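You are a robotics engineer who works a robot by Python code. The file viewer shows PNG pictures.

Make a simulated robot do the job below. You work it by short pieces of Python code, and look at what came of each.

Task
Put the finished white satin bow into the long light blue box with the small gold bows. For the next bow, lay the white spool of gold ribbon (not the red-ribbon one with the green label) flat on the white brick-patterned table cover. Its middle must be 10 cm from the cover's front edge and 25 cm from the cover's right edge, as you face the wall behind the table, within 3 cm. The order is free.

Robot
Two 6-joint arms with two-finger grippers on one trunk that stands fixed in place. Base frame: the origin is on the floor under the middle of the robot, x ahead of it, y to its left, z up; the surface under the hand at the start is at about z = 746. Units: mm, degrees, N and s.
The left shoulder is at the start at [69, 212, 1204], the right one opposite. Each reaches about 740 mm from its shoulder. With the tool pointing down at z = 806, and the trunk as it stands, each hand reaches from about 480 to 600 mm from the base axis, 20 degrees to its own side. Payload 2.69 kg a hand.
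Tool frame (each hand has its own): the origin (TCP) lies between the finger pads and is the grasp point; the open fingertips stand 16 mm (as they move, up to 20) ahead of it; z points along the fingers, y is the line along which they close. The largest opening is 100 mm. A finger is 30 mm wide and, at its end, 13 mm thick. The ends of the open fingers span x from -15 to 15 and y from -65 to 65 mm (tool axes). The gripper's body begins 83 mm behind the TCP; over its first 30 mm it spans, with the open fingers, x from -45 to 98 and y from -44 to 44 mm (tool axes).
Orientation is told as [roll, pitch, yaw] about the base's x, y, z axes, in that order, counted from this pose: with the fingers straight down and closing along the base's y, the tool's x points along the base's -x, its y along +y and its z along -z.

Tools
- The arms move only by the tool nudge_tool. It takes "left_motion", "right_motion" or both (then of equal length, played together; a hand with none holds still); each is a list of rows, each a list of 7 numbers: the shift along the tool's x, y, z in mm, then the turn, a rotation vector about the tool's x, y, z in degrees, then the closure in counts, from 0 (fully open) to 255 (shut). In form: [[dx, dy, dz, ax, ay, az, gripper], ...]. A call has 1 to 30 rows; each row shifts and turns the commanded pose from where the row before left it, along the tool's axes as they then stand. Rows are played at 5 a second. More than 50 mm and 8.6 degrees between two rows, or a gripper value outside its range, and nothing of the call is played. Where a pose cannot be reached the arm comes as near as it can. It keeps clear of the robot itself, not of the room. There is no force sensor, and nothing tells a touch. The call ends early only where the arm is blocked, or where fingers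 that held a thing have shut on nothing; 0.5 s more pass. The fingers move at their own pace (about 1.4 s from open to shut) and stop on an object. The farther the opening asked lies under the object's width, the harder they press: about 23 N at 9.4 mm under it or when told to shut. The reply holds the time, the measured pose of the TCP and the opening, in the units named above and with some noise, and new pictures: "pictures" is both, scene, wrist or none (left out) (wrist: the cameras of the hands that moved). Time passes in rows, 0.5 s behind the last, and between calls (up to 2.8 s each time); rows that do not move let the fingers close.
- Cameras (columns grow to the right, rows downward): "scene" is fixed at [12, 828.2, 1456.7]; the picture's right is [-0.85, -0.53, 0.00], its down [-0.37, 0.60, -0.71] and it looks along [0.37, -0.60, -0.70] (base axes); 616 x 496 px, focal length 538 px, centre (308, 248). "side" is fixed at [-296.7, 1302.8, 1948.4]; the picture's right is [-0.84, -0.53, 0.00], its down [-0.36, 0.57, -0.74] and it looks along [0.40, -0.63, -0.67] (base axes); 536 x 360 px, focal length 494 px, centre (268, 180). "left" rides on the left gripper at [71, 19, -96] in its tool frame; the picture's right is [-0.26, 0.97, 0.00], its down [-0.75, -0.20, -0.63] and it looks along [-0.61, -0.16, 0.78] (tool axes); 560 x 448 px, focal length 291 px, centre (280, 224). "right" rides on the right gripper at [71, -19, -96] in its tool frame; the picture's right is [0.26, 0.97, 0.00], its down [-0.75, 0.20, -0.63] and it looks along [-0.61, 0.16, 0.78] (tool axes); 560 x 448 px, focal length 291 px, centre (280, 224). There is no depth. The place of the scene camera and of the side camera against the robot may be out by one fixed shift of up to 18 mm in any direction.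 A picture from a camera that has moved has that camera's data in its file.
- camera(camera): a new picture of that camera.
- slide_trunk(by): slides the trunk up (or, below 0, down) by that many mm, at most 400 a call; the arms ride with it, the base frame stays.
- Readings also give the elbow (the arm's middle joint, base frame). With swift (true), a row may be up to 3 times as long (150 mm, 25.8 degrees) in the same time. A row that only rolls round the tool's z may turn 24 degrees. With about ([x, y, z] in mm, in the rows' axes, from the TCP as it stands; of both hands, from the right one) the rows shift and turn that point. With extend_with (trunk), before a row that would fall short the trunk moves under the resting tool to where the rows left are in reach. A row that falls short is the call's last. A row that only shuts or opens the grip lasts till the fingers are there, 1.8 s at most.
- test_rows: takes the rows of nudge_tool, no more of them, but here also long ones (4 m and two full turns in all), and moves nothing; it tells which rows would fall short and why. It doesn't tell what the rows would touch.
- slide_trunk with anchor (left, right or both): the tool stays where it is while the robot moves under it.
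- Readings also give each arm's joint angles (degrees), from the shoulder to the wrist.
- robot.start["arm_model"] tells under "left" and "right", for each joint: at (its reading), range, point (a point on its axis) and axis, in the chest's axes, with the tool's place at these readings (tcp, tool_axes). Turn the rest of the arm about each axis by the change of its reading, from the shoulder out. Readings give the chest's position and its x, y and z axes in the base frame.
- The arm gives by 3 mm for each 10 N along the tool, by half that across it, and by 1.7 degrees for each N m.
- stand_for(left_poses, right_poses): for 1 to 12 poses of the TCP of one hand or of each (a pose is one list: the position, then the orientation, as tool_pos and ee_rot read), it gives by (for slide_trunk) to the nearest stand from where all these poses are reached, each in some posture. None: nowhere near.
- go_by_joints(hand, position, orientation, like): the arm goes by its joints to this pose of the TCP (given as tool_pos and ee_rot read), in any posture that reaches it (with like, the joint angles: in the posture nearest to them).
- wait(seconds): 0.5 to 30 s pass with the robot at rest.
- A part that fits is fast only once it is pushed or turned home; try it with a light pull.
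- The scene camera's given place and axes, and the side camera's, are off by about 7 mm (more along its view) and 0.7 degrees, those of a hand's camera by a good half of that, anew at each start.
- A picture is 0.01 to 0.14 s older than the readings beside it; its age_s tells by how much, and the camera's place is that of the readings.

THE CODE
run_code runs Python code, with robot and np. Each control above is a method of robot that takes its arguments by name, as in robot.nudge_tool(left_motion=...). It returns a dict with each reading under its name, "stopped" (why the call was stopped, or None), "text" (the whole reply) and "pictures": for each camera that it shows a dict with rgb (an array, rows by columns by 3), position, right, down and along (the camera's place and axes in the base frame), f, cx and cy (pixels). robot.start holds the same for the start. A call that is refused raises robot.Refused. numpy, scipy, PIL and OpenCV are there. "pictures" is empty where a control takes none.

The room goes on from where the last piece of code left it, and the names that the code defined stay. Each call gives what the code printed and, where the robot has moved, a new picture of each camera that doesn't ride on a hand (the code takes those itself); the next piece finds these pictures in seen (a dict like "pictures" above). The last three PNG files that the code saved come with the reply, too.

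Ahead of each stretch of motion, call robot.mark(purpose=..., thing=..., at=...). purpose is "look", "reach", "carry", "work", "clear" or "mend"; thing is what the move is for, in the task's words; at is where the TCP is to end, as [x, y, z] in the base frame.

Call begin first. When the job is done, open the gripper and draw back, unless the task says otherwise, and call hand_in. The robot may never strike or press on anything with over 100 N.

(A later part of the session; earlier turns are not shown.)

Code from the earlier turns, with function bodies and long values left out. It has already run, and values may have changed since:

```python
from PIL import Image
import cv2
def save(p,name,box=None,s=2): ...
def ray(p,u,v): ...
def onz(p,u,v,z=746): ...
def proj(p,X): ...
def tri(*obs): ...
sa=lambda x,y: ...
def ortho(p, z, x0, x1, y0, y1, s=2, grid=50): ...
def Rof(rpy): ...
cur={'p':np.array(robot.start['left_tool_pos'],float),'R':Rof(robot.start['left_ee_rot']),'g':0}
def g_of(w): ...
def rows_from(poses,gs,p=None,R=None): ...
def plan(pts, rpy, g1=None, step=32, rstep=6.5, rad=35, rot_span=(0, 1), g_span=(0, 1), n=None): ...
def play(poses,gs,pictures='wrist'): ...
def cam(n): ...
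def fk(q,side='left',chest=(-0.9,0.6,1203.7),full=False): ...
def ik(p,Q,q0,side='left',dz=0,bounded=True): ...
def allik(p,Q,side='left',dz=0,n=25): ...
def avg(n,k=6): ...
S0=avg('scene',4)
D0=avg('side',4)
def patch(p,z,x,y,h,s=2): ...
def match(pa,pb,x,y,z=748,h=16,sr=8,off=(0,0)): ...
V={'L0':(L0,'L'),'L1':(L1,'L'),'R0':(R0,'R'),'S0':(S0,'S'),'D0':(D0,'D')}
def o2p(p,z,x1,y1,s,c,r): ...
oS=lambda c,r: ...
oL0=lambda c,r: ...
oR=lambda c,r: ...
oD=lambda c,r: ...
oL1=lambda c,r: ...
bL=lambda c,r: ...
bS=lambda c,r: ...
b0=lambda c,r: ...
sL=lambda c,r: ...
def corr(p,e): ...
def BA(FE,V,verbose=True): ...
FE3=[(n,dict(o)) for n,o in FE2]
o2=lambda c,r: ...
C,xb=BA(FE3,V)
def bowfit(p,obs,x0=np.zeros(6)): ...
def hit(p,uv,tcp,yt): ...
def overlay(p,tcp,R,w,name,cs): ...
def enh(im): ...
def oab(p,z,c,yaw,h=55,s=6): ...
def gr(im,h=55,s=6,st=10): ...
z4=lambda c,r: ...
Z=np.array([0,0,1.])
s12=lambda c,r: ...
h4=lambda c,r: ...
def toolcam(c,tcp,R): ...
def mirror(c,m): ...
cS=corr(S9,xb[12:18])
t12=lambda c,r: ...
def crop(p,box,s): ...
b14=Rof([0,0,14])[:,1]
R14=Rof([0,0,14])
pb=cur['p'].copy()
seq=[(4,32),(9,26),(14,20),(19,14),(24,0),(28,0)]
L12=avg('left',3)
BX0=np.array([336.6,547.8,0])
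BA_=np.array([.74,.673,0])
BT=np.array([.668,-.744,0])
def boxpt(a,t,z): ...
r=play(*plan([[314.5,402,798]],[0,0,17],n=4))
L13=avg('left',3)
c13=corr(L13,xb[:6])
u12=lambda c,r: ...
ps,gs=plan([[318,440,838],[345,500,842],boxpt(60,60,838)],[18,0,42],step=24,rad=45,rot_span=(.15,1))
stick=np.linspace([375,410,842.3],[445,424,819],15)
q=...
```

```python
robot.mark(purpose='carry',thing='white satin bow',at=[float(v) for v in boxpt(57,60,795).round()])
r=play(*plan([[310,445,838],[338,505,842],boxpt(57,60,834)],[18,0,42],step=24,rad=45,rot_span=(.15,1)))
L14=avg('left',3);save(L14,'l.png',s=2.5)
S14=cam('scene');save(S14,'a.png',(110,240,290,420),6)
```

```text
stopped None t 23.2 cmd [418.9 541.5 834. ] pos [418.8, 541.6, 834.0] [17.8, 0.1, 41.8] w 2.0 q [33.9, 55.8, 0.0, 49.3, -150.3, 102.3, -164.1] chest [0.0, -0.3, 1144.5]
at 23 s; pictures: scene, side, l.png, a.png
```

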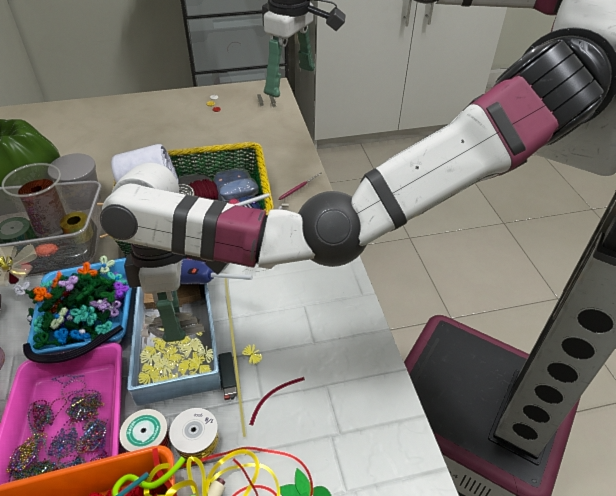

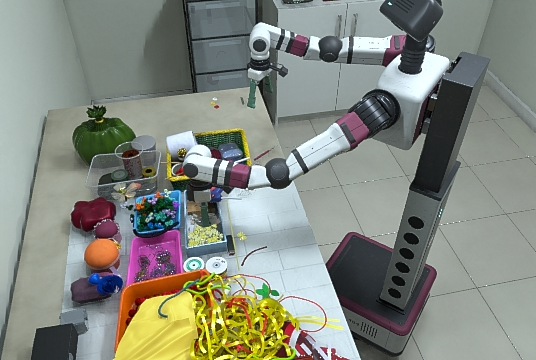

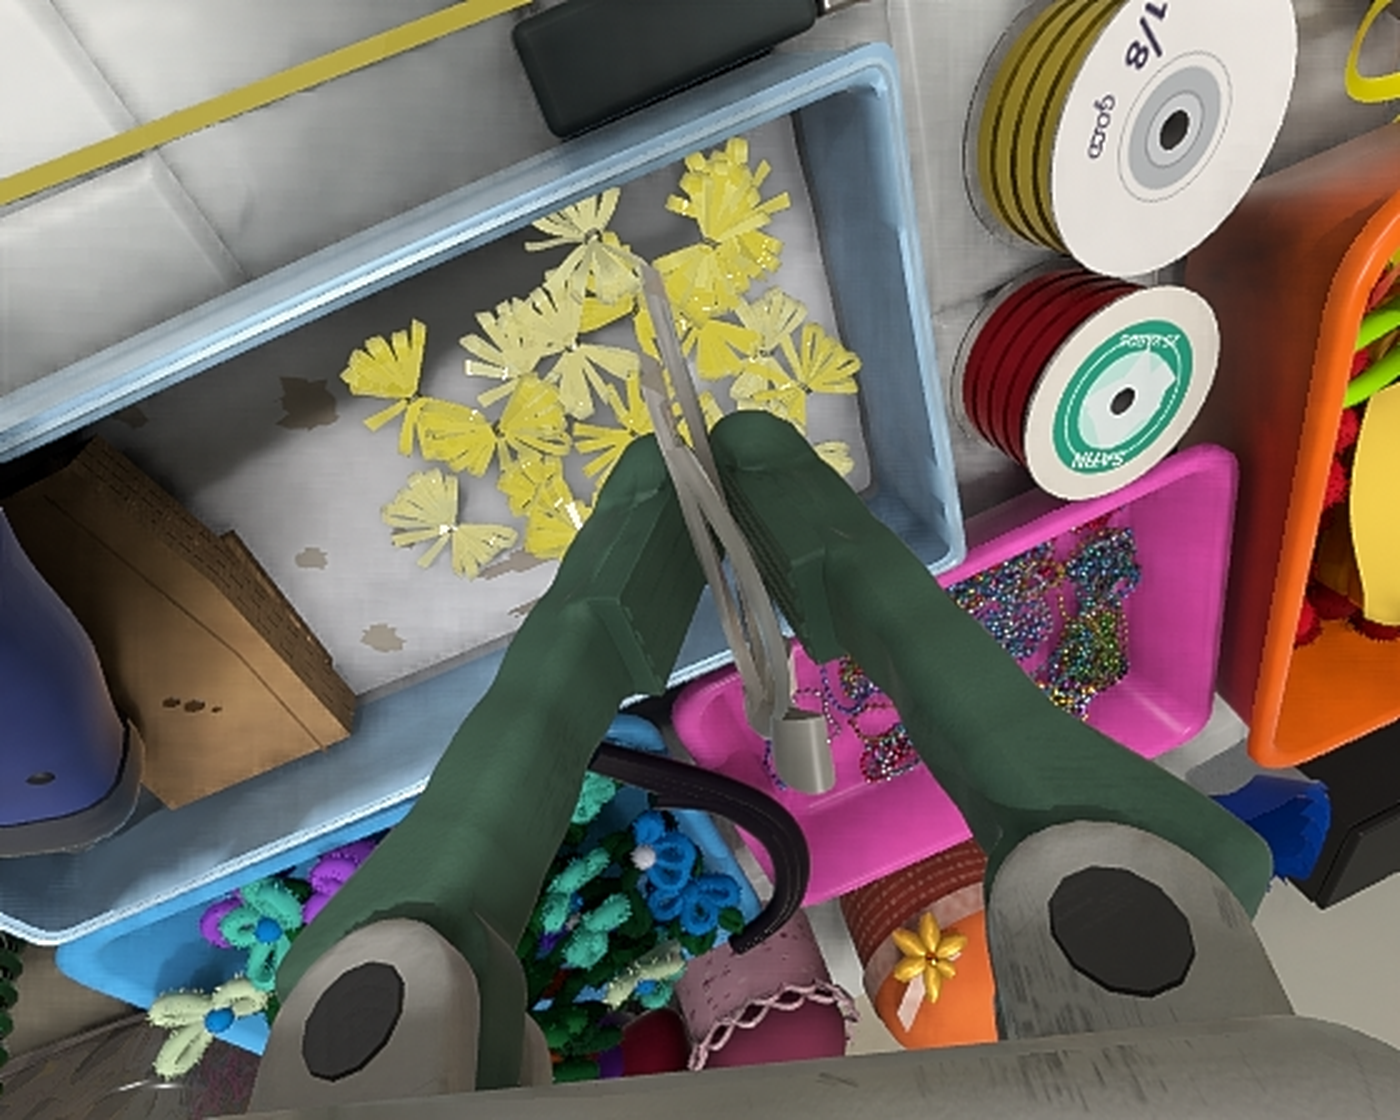

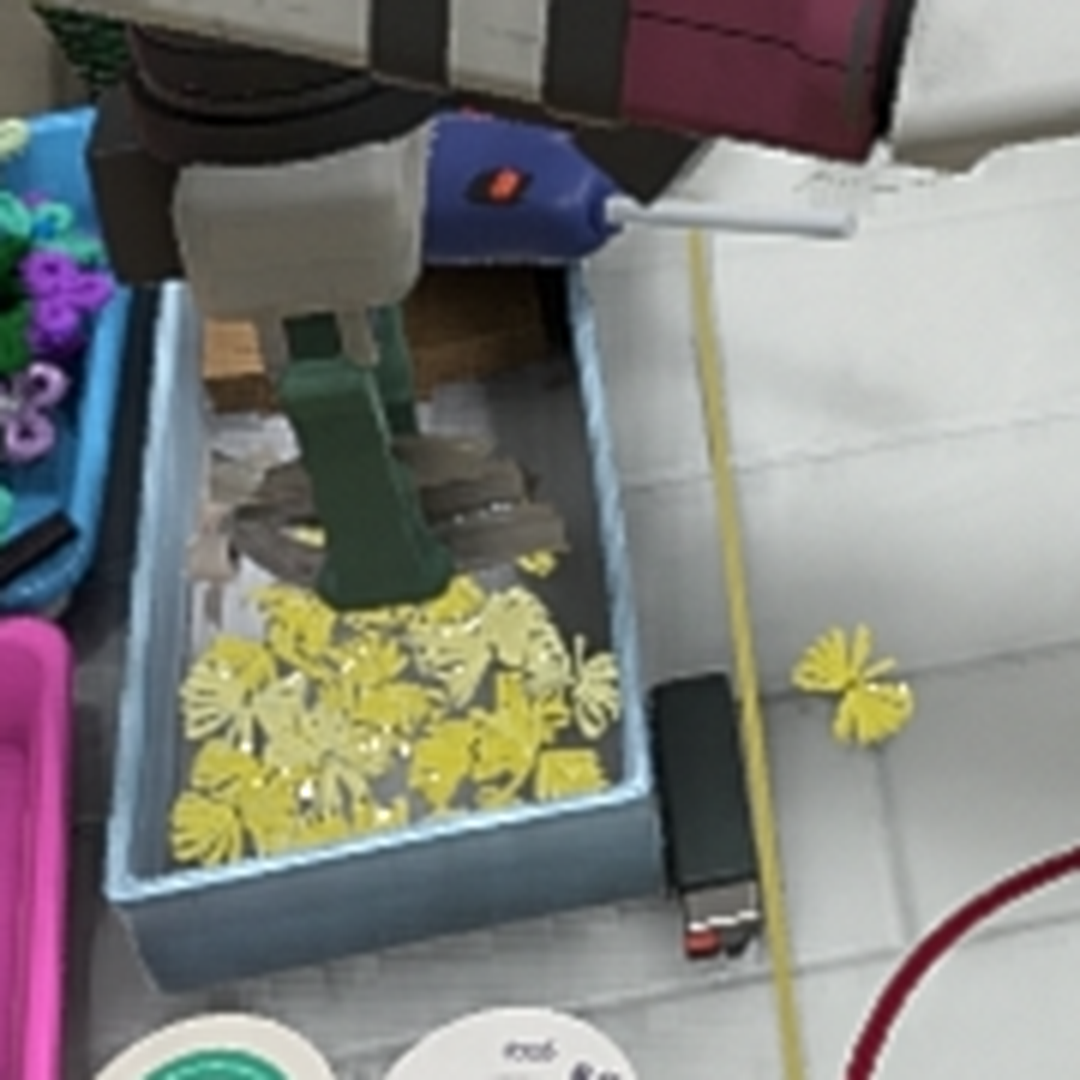

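```python
V['L14']=(L14,'L')
FE4=[(n,dict(o)) for n,o in FE3 if n!='slit'];d={n:o for n,o in FE4}
k25=lambda c,r:(c/2.5,r/2.5)
d['goldspool']['L14']=k25(1174,129);d['greenspool']['L14']=k25(1122,401);d['box near-left']['L14']=k25(882,52);d['box far-right']['L14']=k25(50,940)
FE4+=[('box far-left',{'L14':k25(958,558),'S0':oS(283,382),'D0':oD(464,391)}),
('stain',{'L14':k25(383,637),'S0':oS(518,252),'L1':oL1(476,270)}),
('stain2',{'L14':k25(311,558),'S0':oS(564,299),'L1':oL1(523,315)})]
C,xb=BA(FE4,V)
def toBox(X): return np.array([(X-BX0)@BA_,(X-BX0)@BT,X[2]])
for a,t in [(30,40),(30,60),(30,80),(55,80),(55,100),(80,80),(80,100),(55,20),(30,100),(40,70),(60,65)]:
    x,y,_=boxpt(a,t,0);out=[]
    for v in ('S0','L0'):
        sc=[]
        for z in range(748,782,1):
            A=patch(C[v],z,x,y,20)[20:-20,20:-20];B=patch(C['L14'],z,x,y,20)[20:-20,20:-20]
            sc.append(float(cv2.matchTemplate(A,B,cv2.TM_CCOEFF_NORMED)[0,0]))
        out.append((748+int(np.argmax(sc)),round(max(sc),2)))
    print(a,t,out)
ims=[gr(oab(C[v],762,boxpt(57,70,0),42.2,h=100,s=3),100,3,20) for v in ('S0','L14','L0')]
Image.fromarray(np.hstack(ims)).save('a.png')
```

```text
L [-1.69 -0.92 -2.52  0.06 -0.19  0.61] [1.16 1.58 1.99 0.14 0.16 0.16]
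R [-4.09 -2.71 -1.41  0.3  -0.17 -0.91] [2.32 2.2  2.51 0.26 0.24 0.31]
S [-9.96  0.12 -4.45 -0.45  0.4  -0.64] [3.79 3.54 2.57 0.21 0.23 0.19]
D [-6.62  0.39  4.94 -0.41 -0.07 -0.23] [7.23 7.19 6.29 0.25 0.25 0.26]
plane z 749.0426995731385 2.321318447830361
plane [436.1 290.9 749.2] {'L1': 0.2, 'L0': 0.1, 'S0': 0.3, 'D0': 0.3}
plane [477.1 364.6 749.1] {'L1': 0.2, 'L0': 0.2, 'R0': 0.2}
plane [422.8 307.1 749.5] {'L1': 0.2, 'L0': 0.2, 'R0': 0.2}
plane [407.5 441.3 748.4] {'L1': 0.7, 'L0': 0.4, 'S0': 0.8, 'D0': 0.3}
plane [267.  401.2 748.7] {'L1': 0.1, 'L0': 0.3, 'S0': 0.2, 'D0': 0.2}
plane [262.7 569.6 749.6] {'L1': 0.2, 'S0': 0.2, 'D0': 0.1}
plane [245.7 467.4 749.4] {'L1': 0.1, 'S0': 0.3, 'D0': 0.2}
plane [246.8 276.1 748.7] {'L0': 0.3, 'S0': 0.5, 'D0': 0.3}
greenspool [369.4 666.3 785.4] {'L1': 0.2, 'S0': 0.2, 'D0': 0.1, 'L14': 0.2}
goldspool [315.5 629.8 783.3] {'L1': 0.4, 'S0': 0.0, 'D0': 0.1, 'L14': 0.3}
box near-left [338.6 549.6 796.1] {'L1': 1.0, 'S0': 0.8, 'L0': 1.3, 'D0': 0.2, 'L2': 0.3, 'L14': 0.3}
box far-right [581.  448.3 797.1] {'L1': 0.9, 'S0': 0.6, 'R0': 0.4, 'D0': 0.5, 'L14': 0.1}
stick end [376.5 410.  840.5] {'L1': 0.5, 'S0': 0.4, 'L2': 0.3}
stick root [446.9 424.3 816.9] {'L1': 0.3, 'S0': 0.7}
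gun switch [474.7 434.3 820.2] {'L1': 0.1, 'S0': 0.4, 'D0': 0.5}
wood corner [532.7 502.5 772.1] {'L1': 0.2, 'S0': 0.2}
white stick [478.9 219.3 825.7] {'L1': 0.3, 'S0': 0.4, 'L0': 0.2, 'R0': 0.4}
tube [491.1 167.9 748.7] {'L1': 0.4, 'L0': 0.3, 'R0': 0.7, 'S0': 0.7}
knot [367.  378.8 756. ] {'L1': 0.5, 'S0': 0.3, 'L0': 0.3, 'L2': 0.4}
tail1 [309.  321.5 755.2] {'L1': 0.5, 'S0': 1.1, 'L0': 0.2, 'L2': 0.6}
tail1b [324.8 315.3 754.3] {'L1': 0.2, 'S0': 0.8, 'L0': 0.9, 'L2': 0.5}
tail2 [346.4 315.7 752.2] {'L1': 0.3, 'S0': 0.1, 'L0': 0.4, 'L2': 0.3}
loop [385.8 367.6 757.1] {'L1': 0.6, 'S0': 1.0, 'L0': 0.5}
plane [436.2 291.  749.1] {'L1': 0.1, 'L2': 0.1}
plane [475.4 366.3 748.9] {'L1': 2.4, 'L2': 1.0}
plane [407.7 441.  749. ] {'L1': 0.0, 'L2': 0.0}
plane [266.8 401.3 748.9] {'L1': 0.3, 'L2': 0.2}
box far-left [422.6 634.2 796.8] {'L14': 0.2, 'S0': 0.1, 'D0': 1.0}
stain [512.2 505.8 752.3] {'L14': 0.4, 'S0': 0.6, 'L1': 0.2}
stain2 [490.1 483.1 752.2] {'L14': 0.2, 'S0': 0.3, 'L1': 0.1}
30 40 [(769, 0.37), (753, 0.45)]
30 60 [(763, 0.44), (768, 0.46)]
30 80 [(765, 0.33), (761, 0.51)]
55 80 [(767, 0.36), (767, 0.55)]
55 100 [(765, 0.42), (763, 0.53)]
80 80 [(777, 0.29), (748, 0.31)]
80 100 [(757, 0.32), (761, 0.78)]
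55 20 [(774, 0.21), (758, 0.56)]
30 100 [(756, 0.52), (772, 0.21)]
40 70 [(763, 0.49), (762, 0.58)]
60 65 [(761, 0.46), (761, 0.61)]
at 23 s; pictures: a.png
```

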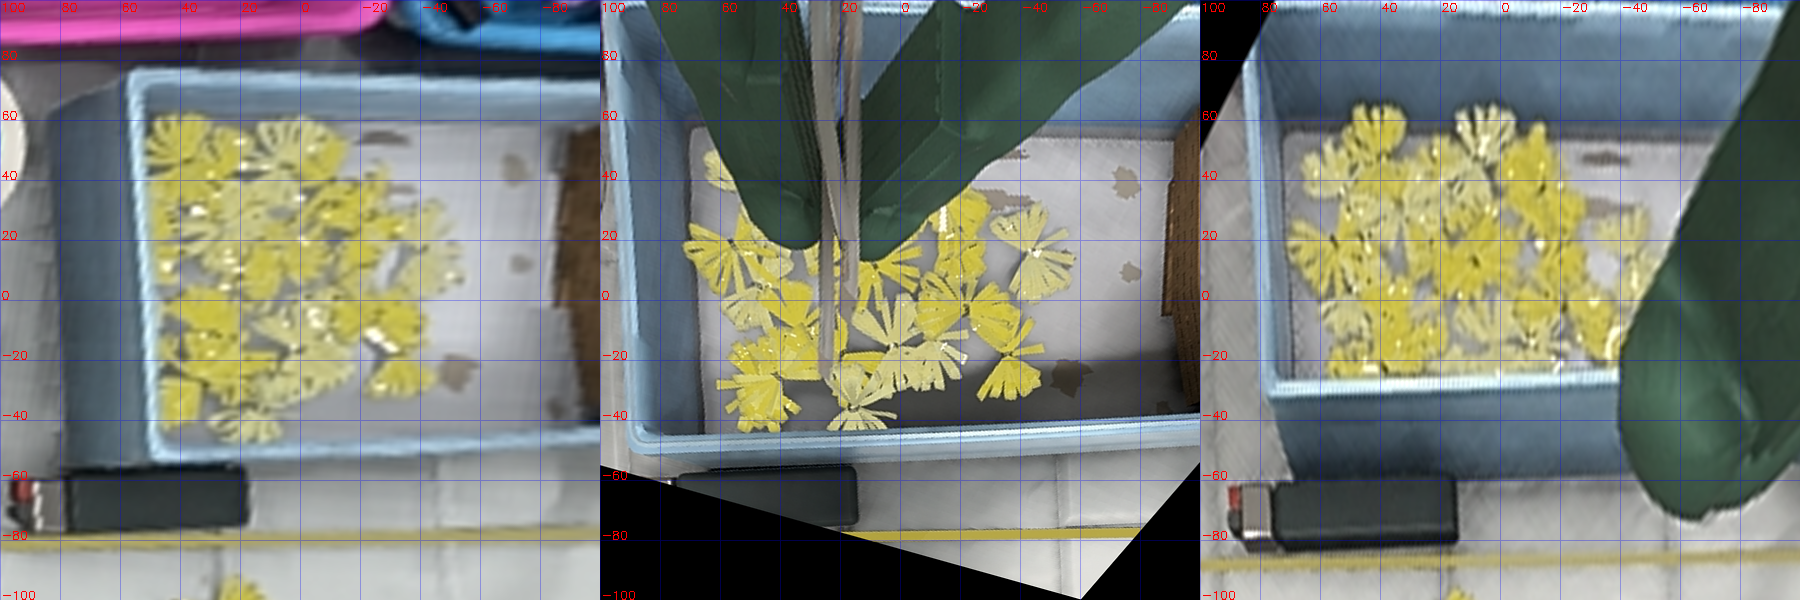

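```python
pl=boxpt(62,62,791)
robot.mark(purpose='carry',thing='white satin bow',at=[float(v) for v in pl.round()])
ps,gs=plan([pl],[18,0,42],n=5)
for t,z,ro,w in [(62,791,18,14),(65,791.5,17,26),(72,792.5,14,38),(79,793,11,50),(85,794,8,56),(88,797,6,56)]:
    ps.append((boxpt(62,t,z),Rof([ro,0,42])));gs.append(g_of(w))
tt=robot.test_rows(left_motion=rows_from(ps,gs))['text'];print(tt)
if 'every row' in tt:
    r=play(ps,gs)
    L15=cam('left');save(L15,'l.png',s=2.5)
    save(cam('scene'),'a.png',(110,240,290,420),6)
```

```text
every row is in reach
stopped None t 26.3 cmd [441.3 524.1 797. ] pos [441.5, 524.4, 796.0] [6.1, 0.0, 42.0] w 55.7 q [33.7, 53.7, 0.0, 39.9, -140.7, 90.5, -166.9] chest [-0.2, -0.4, 1144.5]
at 27 s; pictures: scene, side, l.png, a.png
```

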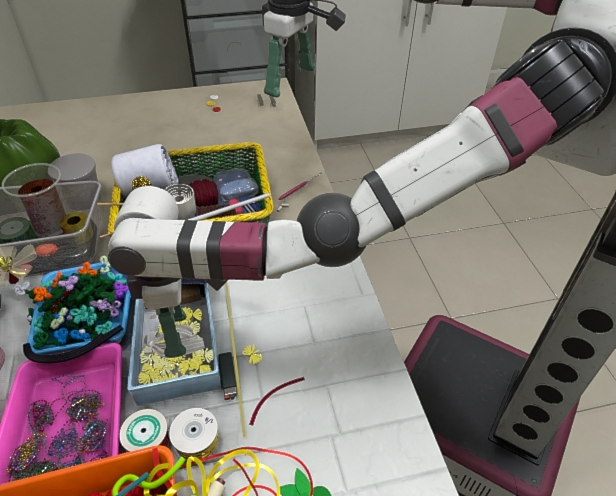

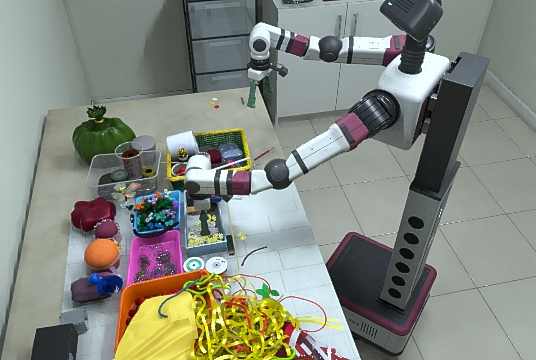

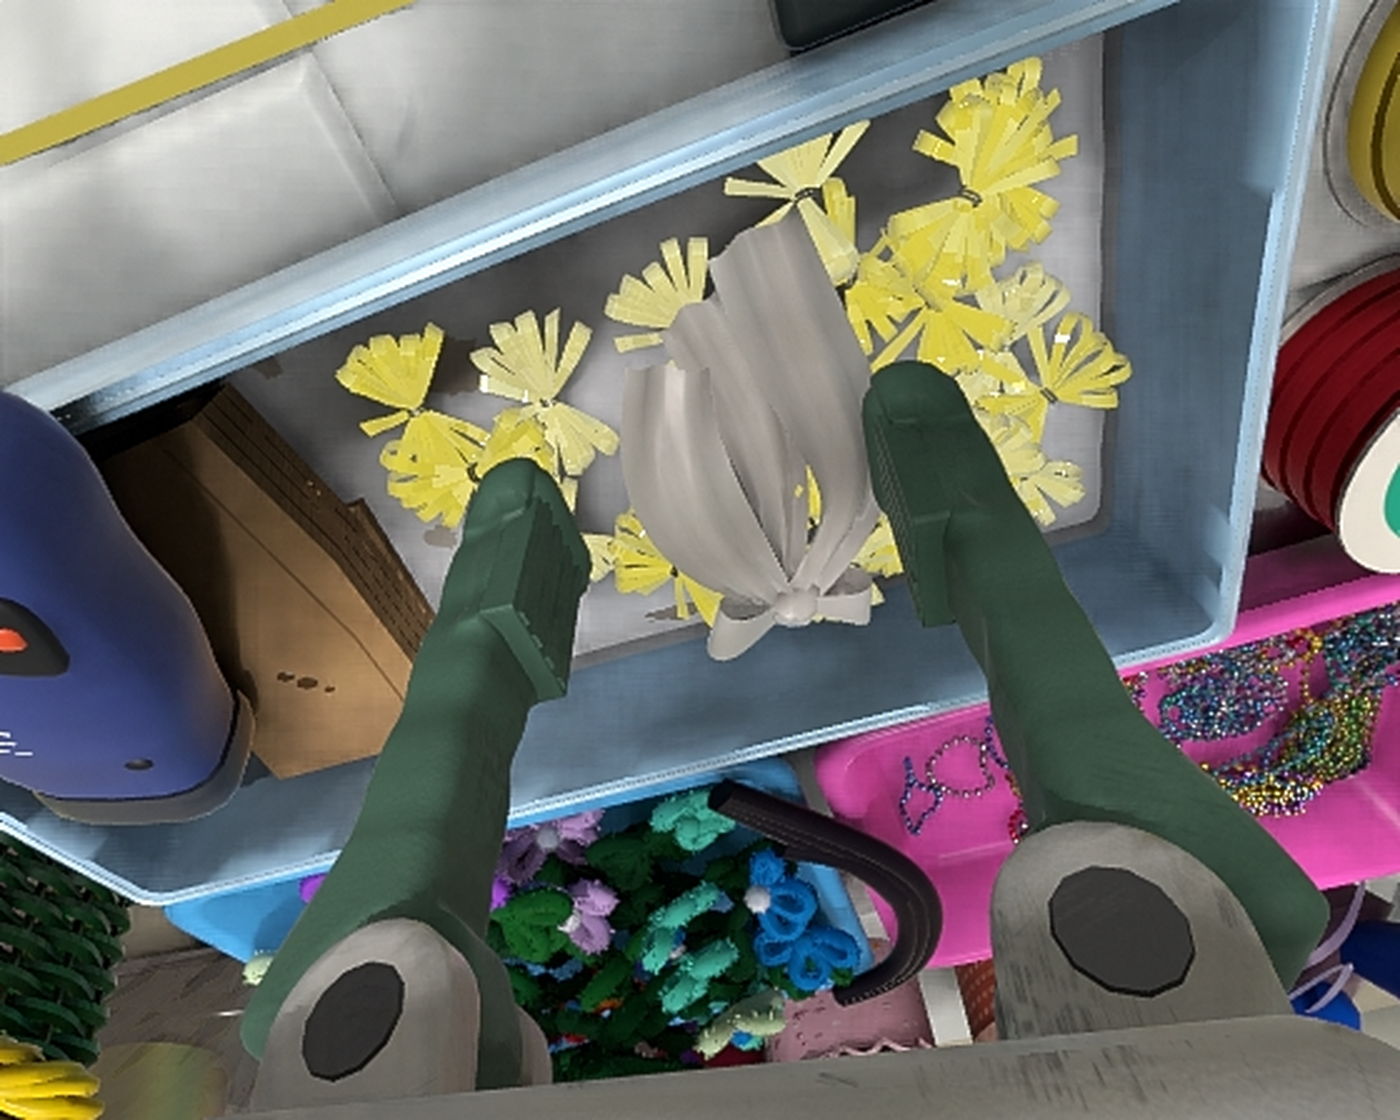

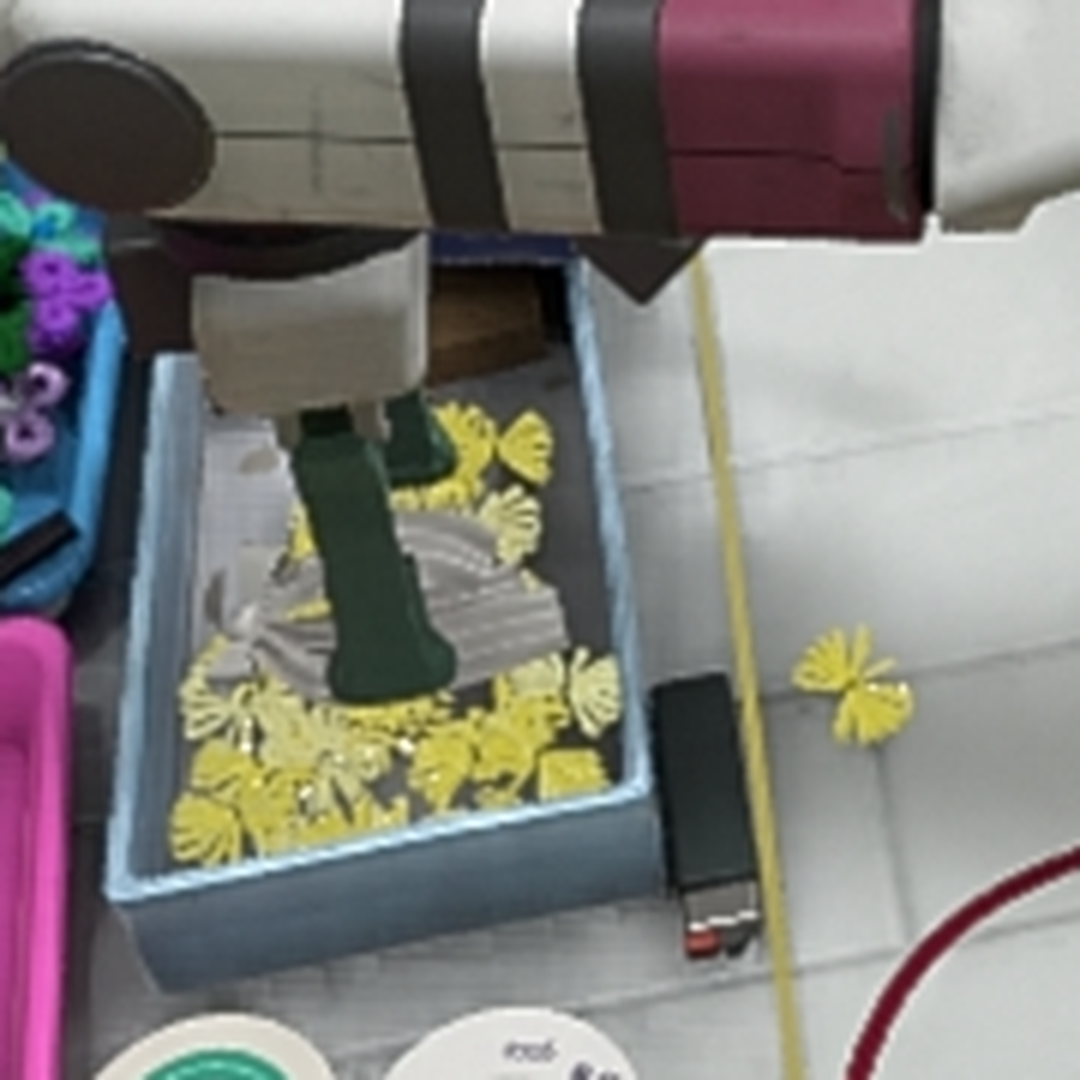

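```python
c15=corr(L15,xb[:6]);S15=corr(cam('scene'),xb[12:18])
ims=[gr(oab(c,760,boxpt(57,90,0),42.2,h=75,s=4),75,4,20) for c in (C['L14'],c15,C['S0'],S15)]
Image.fromarray(np.vstack([np.hstack(ims[:2]),np.hstack(ims[2:])])).save('a.png')
ims=[ortho(C[v],783,220,430,540,740,s=4,grid=20) for v in ('S0','L14')]
Image.fromarray(np.hstack(ims)).save('l.png')
```

```text
at 27 s; pictures: a.png, l.png
```

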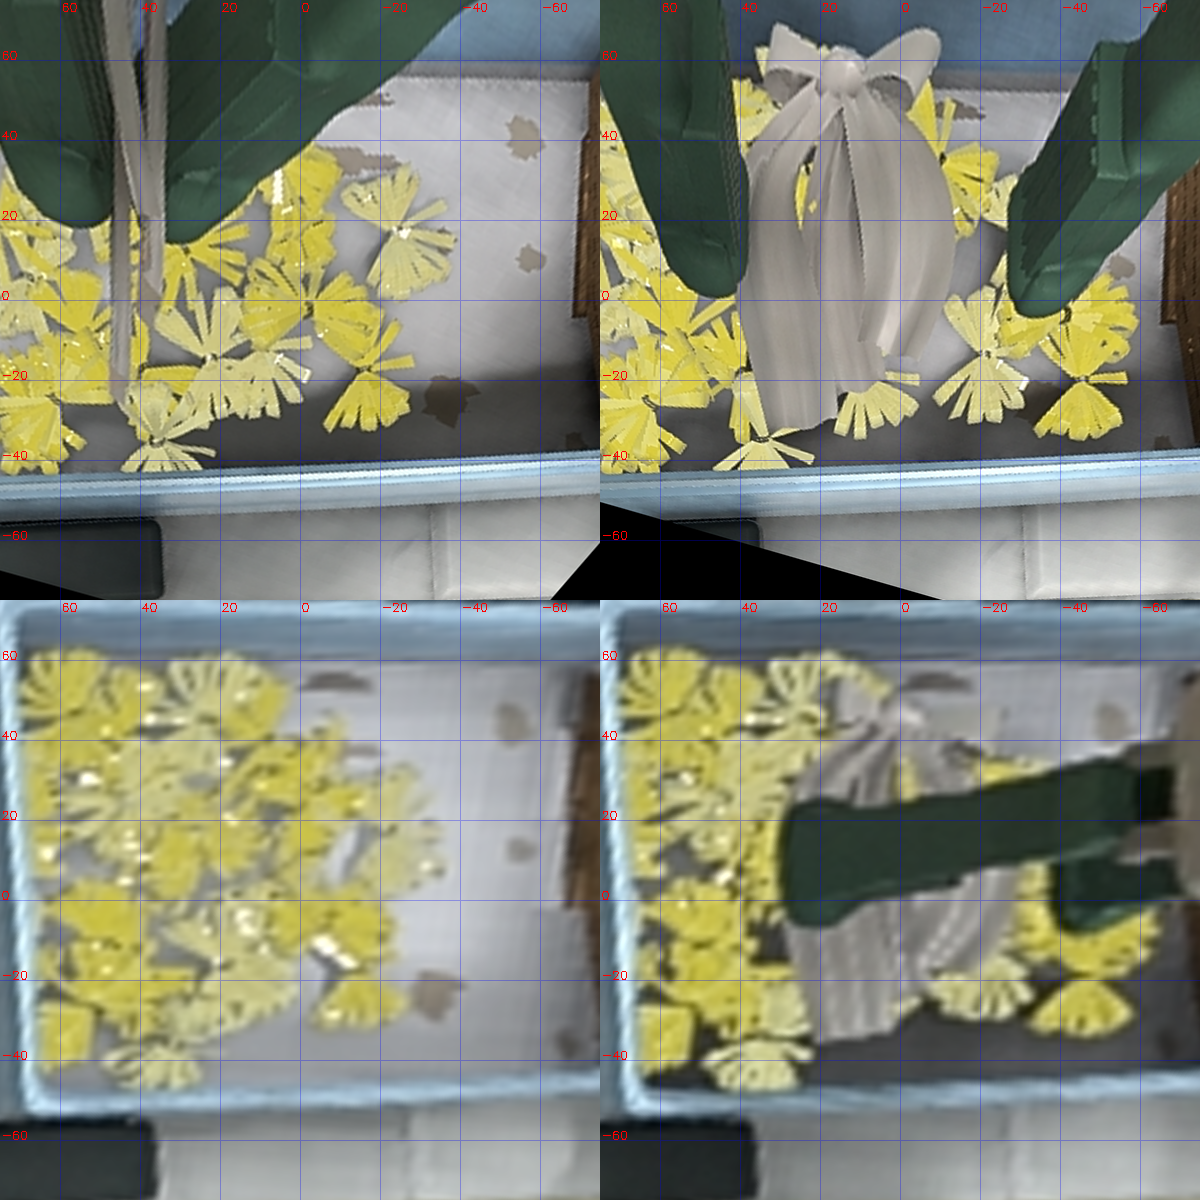

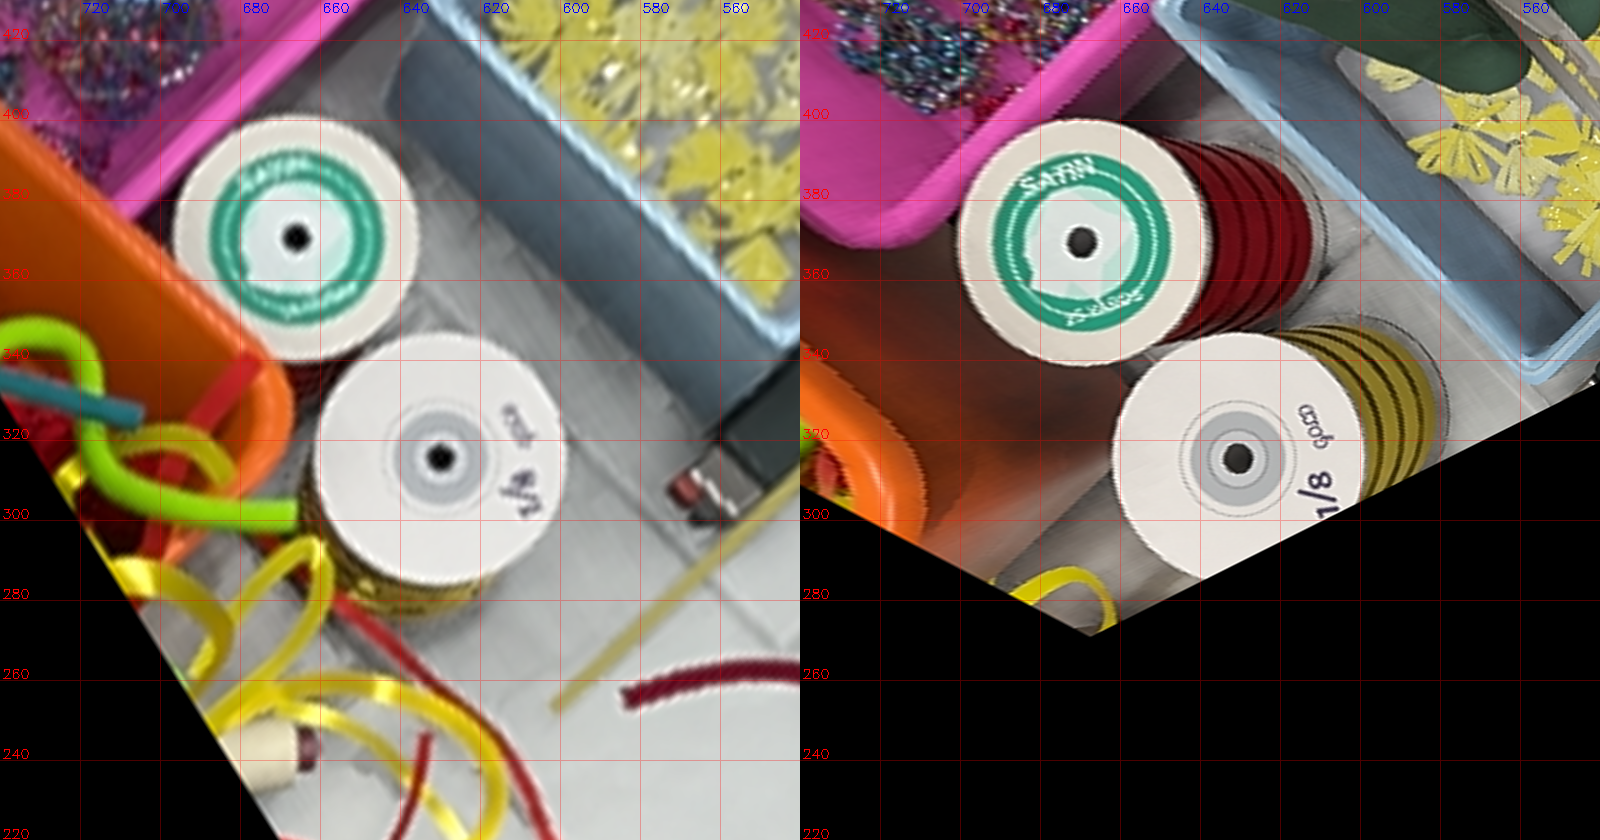

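```python
ps,gs=plan([[439,527,855],[345,604,862],[315.5,630,845]],[0,0,70],g1=g_of(74),step=28,rad=30,rot_span=(.15,1),g_span=(.35,.9))
tt=robot.test_rows(left_motion=rows_from(ps,gs))['text'];print(tt,len(ps))
if 'every row' in tt:
    robot.mark(purpose='reach',thing='white spool of gold ribbon',at=[316,630,780])
    r=play(ps,gs)
    L16=avg('left',3);save(L16,'l.png',s=2.5)
    c16=corr(L16,xb[:6])
    Image.fromarray(np.hstack([ortho(c,783,220,430,540,740,s=4,grid=20) for c in (C['S0'],c16)])).save('a.png')
    print(c16['position'],C['S0']['position'])
```

```text
every row is in reach 10
stopped None t 29.1 cmd [315.5 630.  845. ] pos [315.4, 630.9, 844.6] [0.0, 0.2, 69.6] w 73.4 q [10.6, 74.9, 0.0, 39.9, -107.2, 85.7, -155.2] chest [-0.2, -0.3, 1144.5]
[273.2 569.  943. ] [  18.8  836.2 1459.8]
at 29 s; pictures: scene, side, l.png, a.png
```

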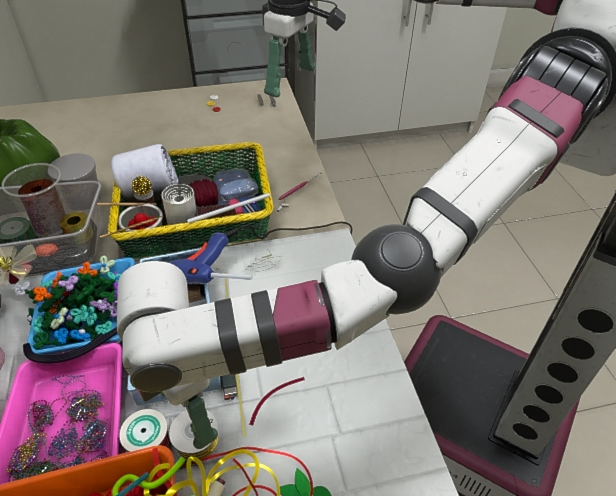

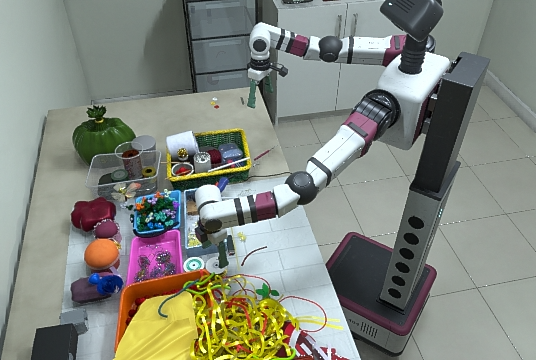

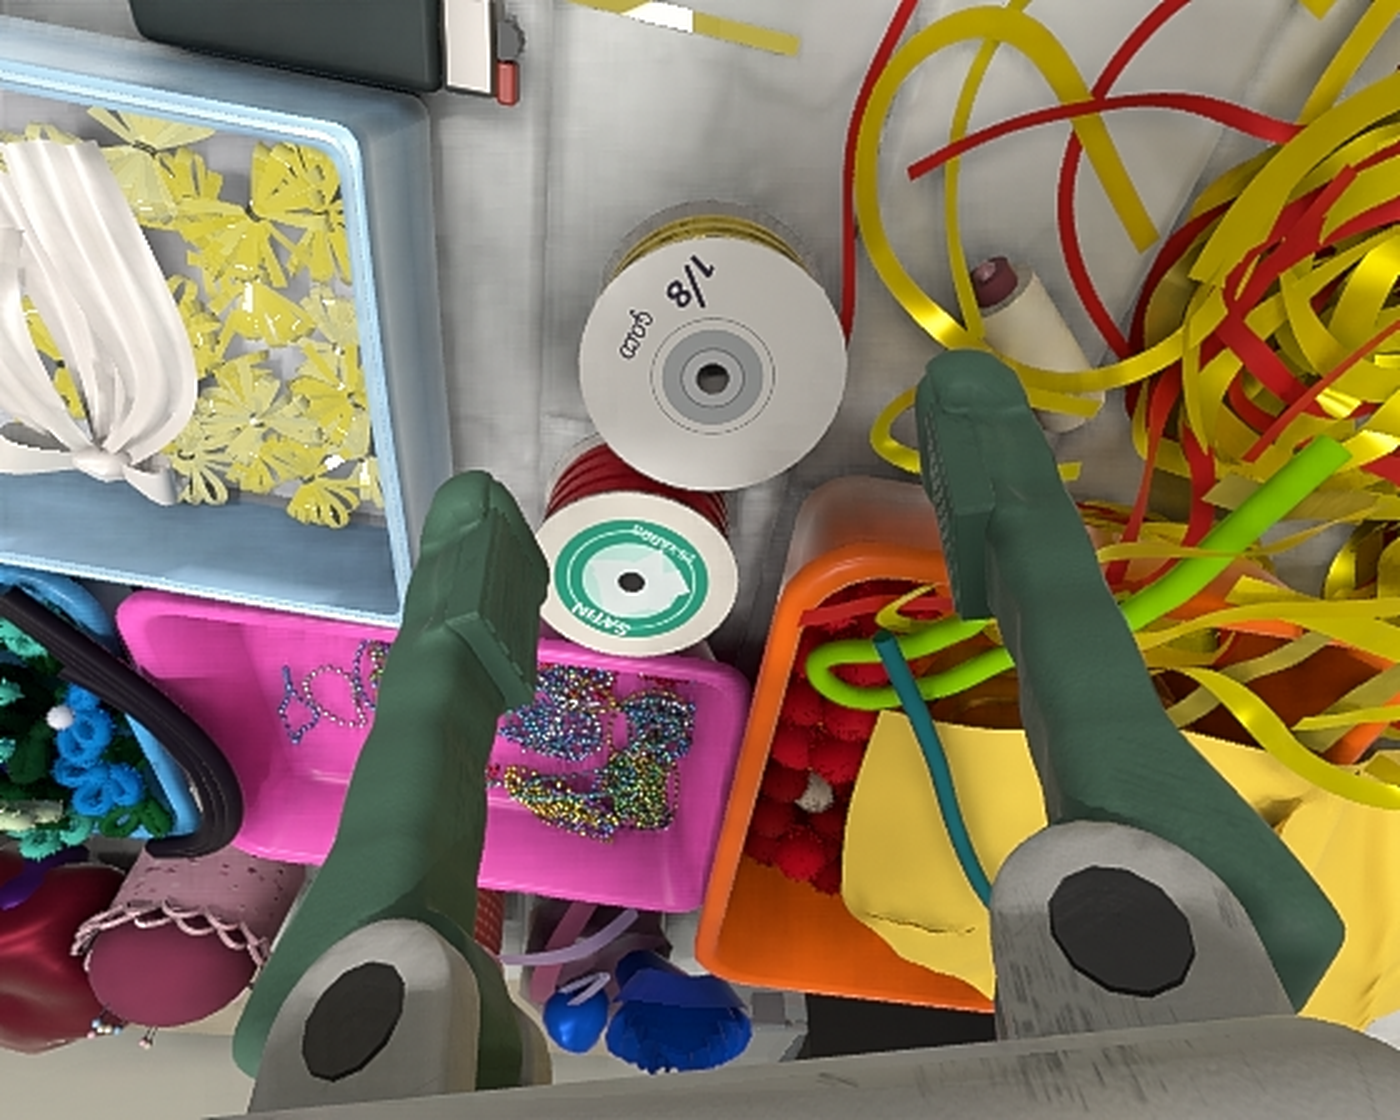

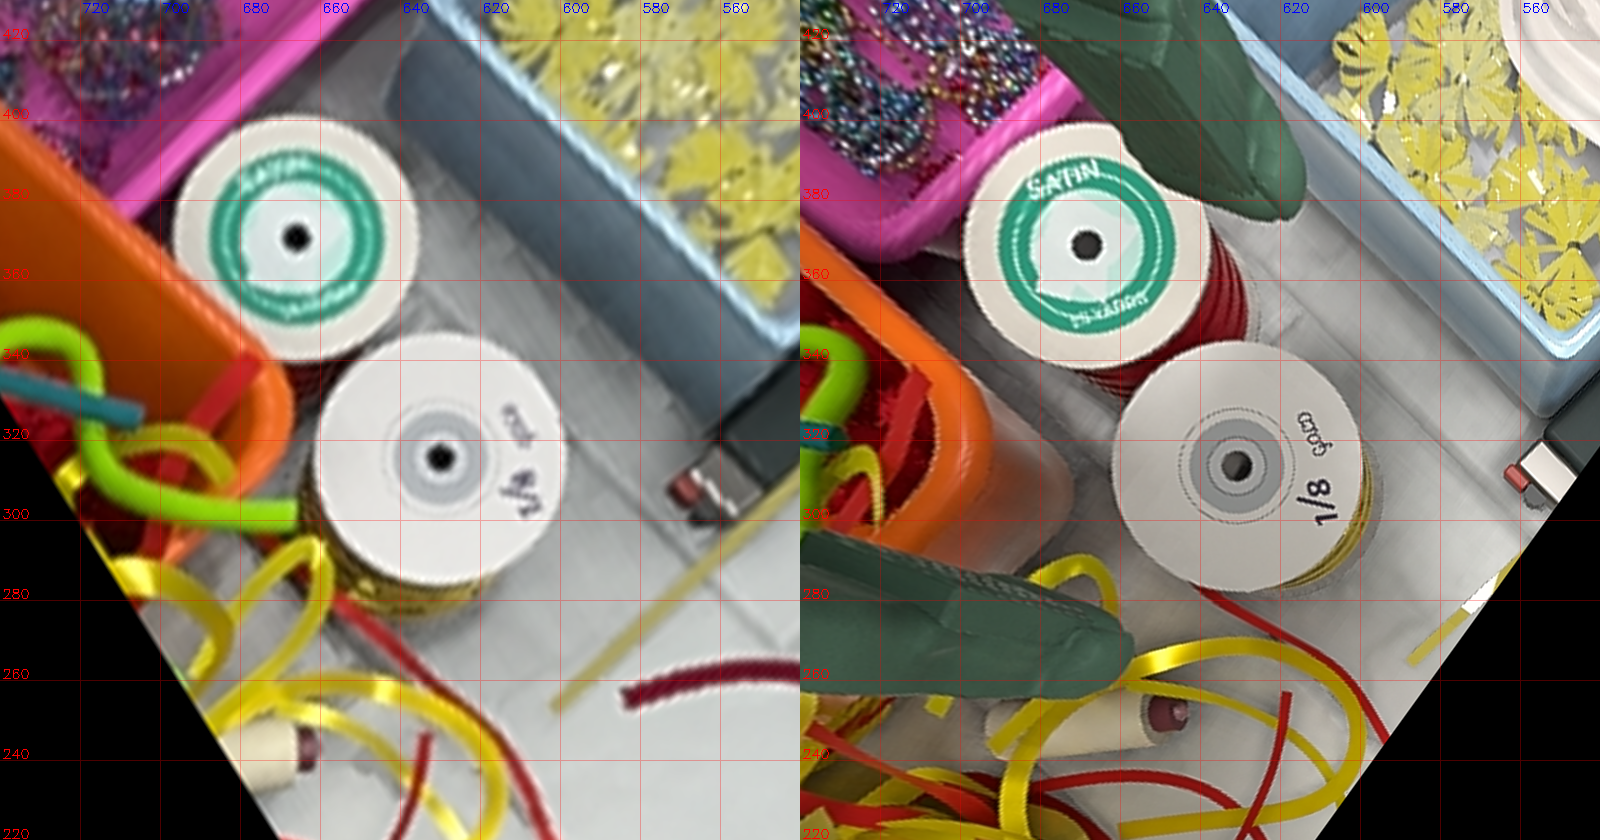

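```python
robot.mark(purpose='reach',thing='white spool of gold ribbon',at=[315,630,784])
r=play(*plan([[314.7,630,784]],[0,0,70],step=20))
L17=avg('left',3);save(L17,'l.png',s=2.5)
print(L17['position']-L16['position'])
save(cam('scene'),'a.png',(100,380,300,496),6)
```

```text
stopped None t 30.7 cmd [314.7 630.  784. ] pos [314.8, 631.3, 782.7] [0.1, 0.2, 69.6] w 73.4 q [14.3, 67.3, 0.0, 29.7, -113.2, 78.7, -161.2] chest [0.0, -0.3, 1144.5]
[ -0.3  -0.5 -62.7]
at 31 s; pictures: scene, side, l.png, a.png
```

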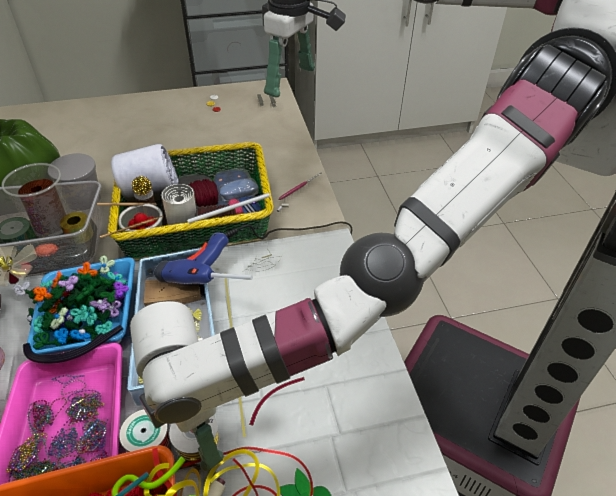

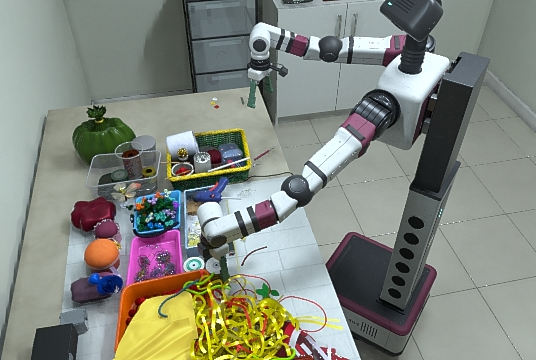

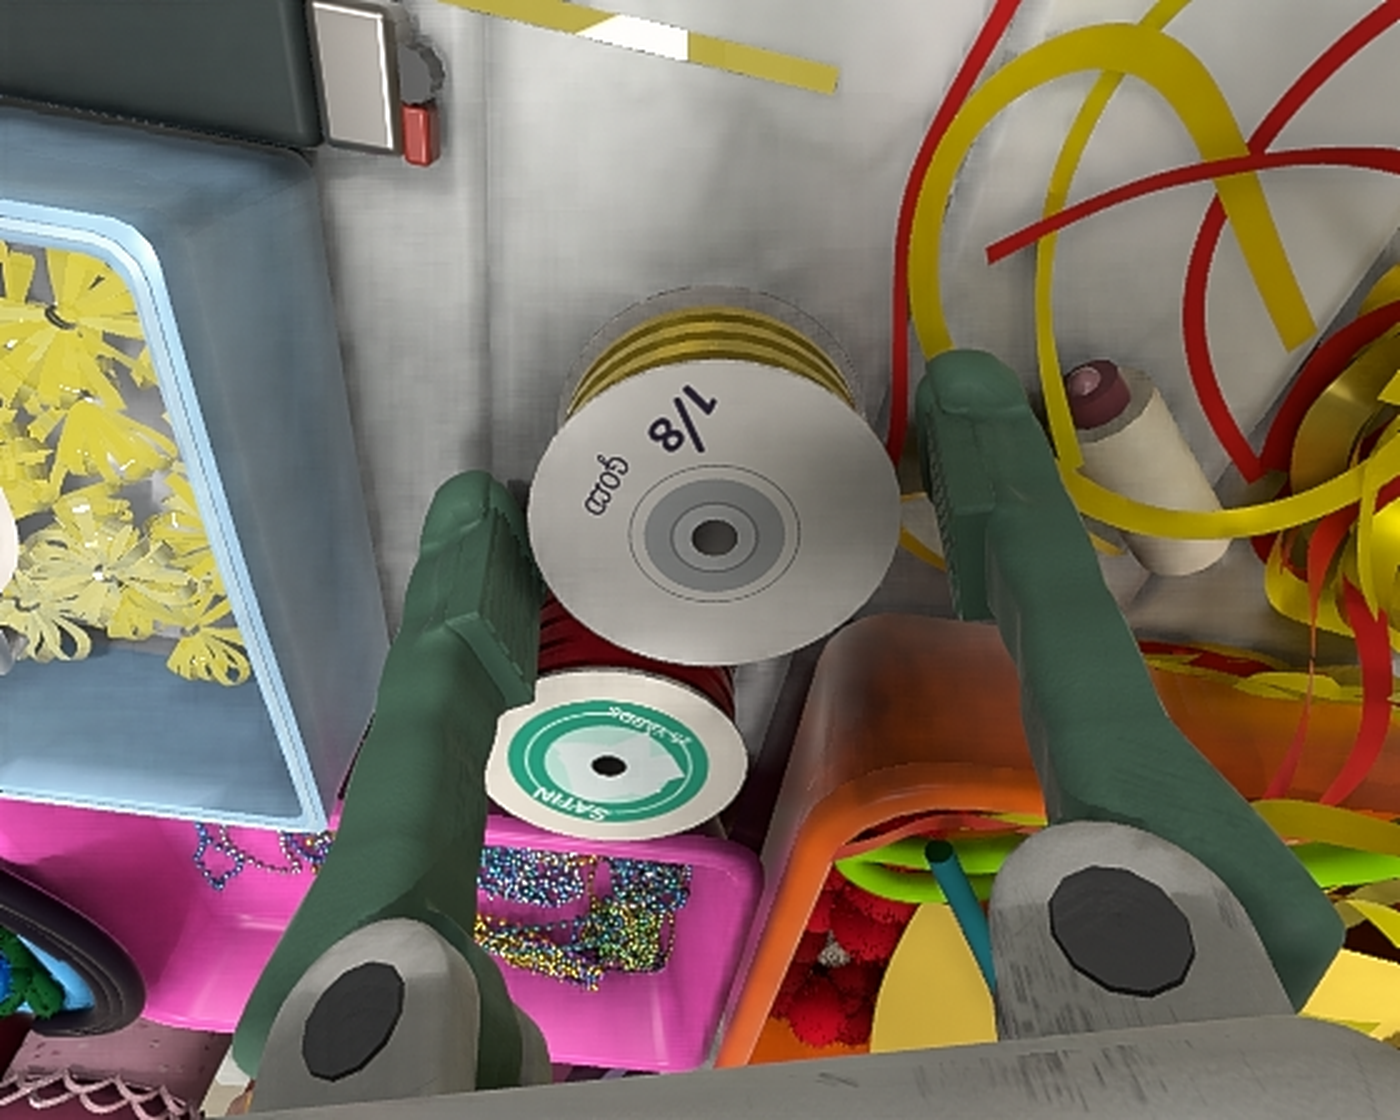

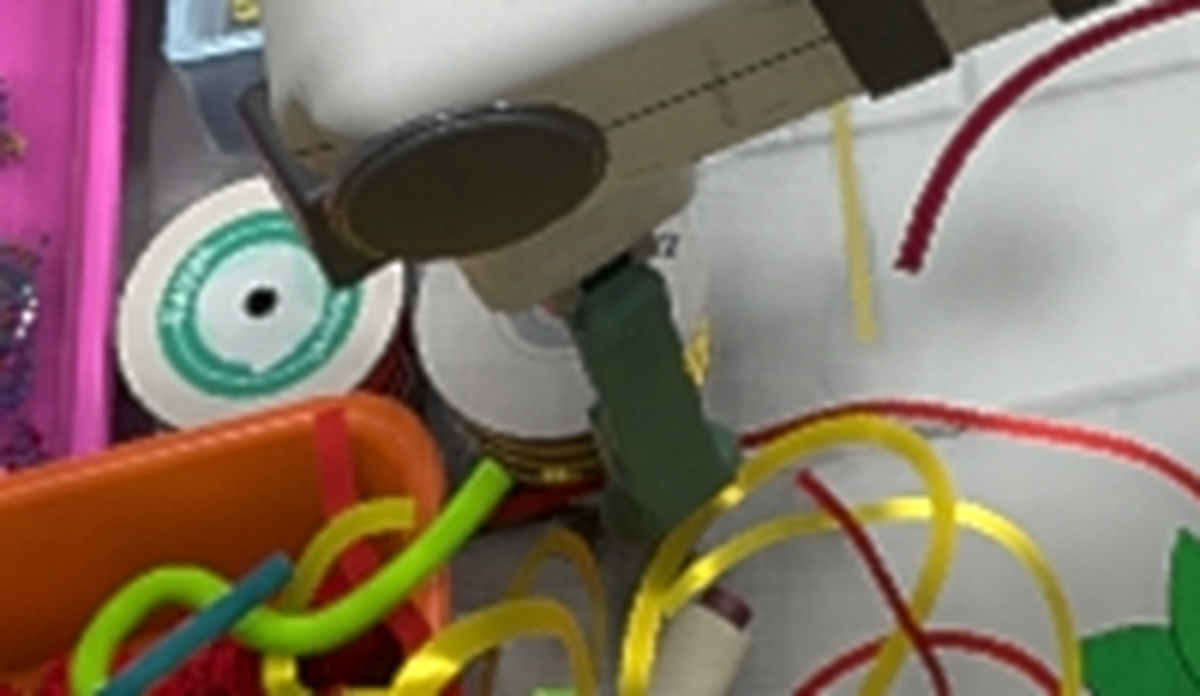

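```python
S17=avg('scene',3);D17=avg('side',3)
Image.fromarray(np.vstack([crop(S0,(150,420,340,496),7),crop(S17,(150,420,340,496),7)])).save('a.png')
Image.fromarray(np.vstack([crop(D0,(165,255,325,335),8),crop(D17,(165,255,325,335),8)])).save('l.png')
c17=corr(L17,xb[:6])
Image.fromarray(np.hstack([ortho(c,765,160,360,560,760,s=4,grid=20) for c in (c16,c17)])).save('r.png')
X=onz(c17,715/2.5,537/2.5,783.3);print(X,tri((c17,715/2.5,537/2.5),(c16,712/2.5,378/2.5),(C['L14'],1174/2.5,129/2.5)))
```

```text
[313.1 629.1 783.3] (array([314.3, 631.4, 780.8]), [array([0.6, 1.4]), array([-0.3,  0.3]), array([-0.8, -1.1])])
at 31 s; pictures: a.png, l.png, r.png
```

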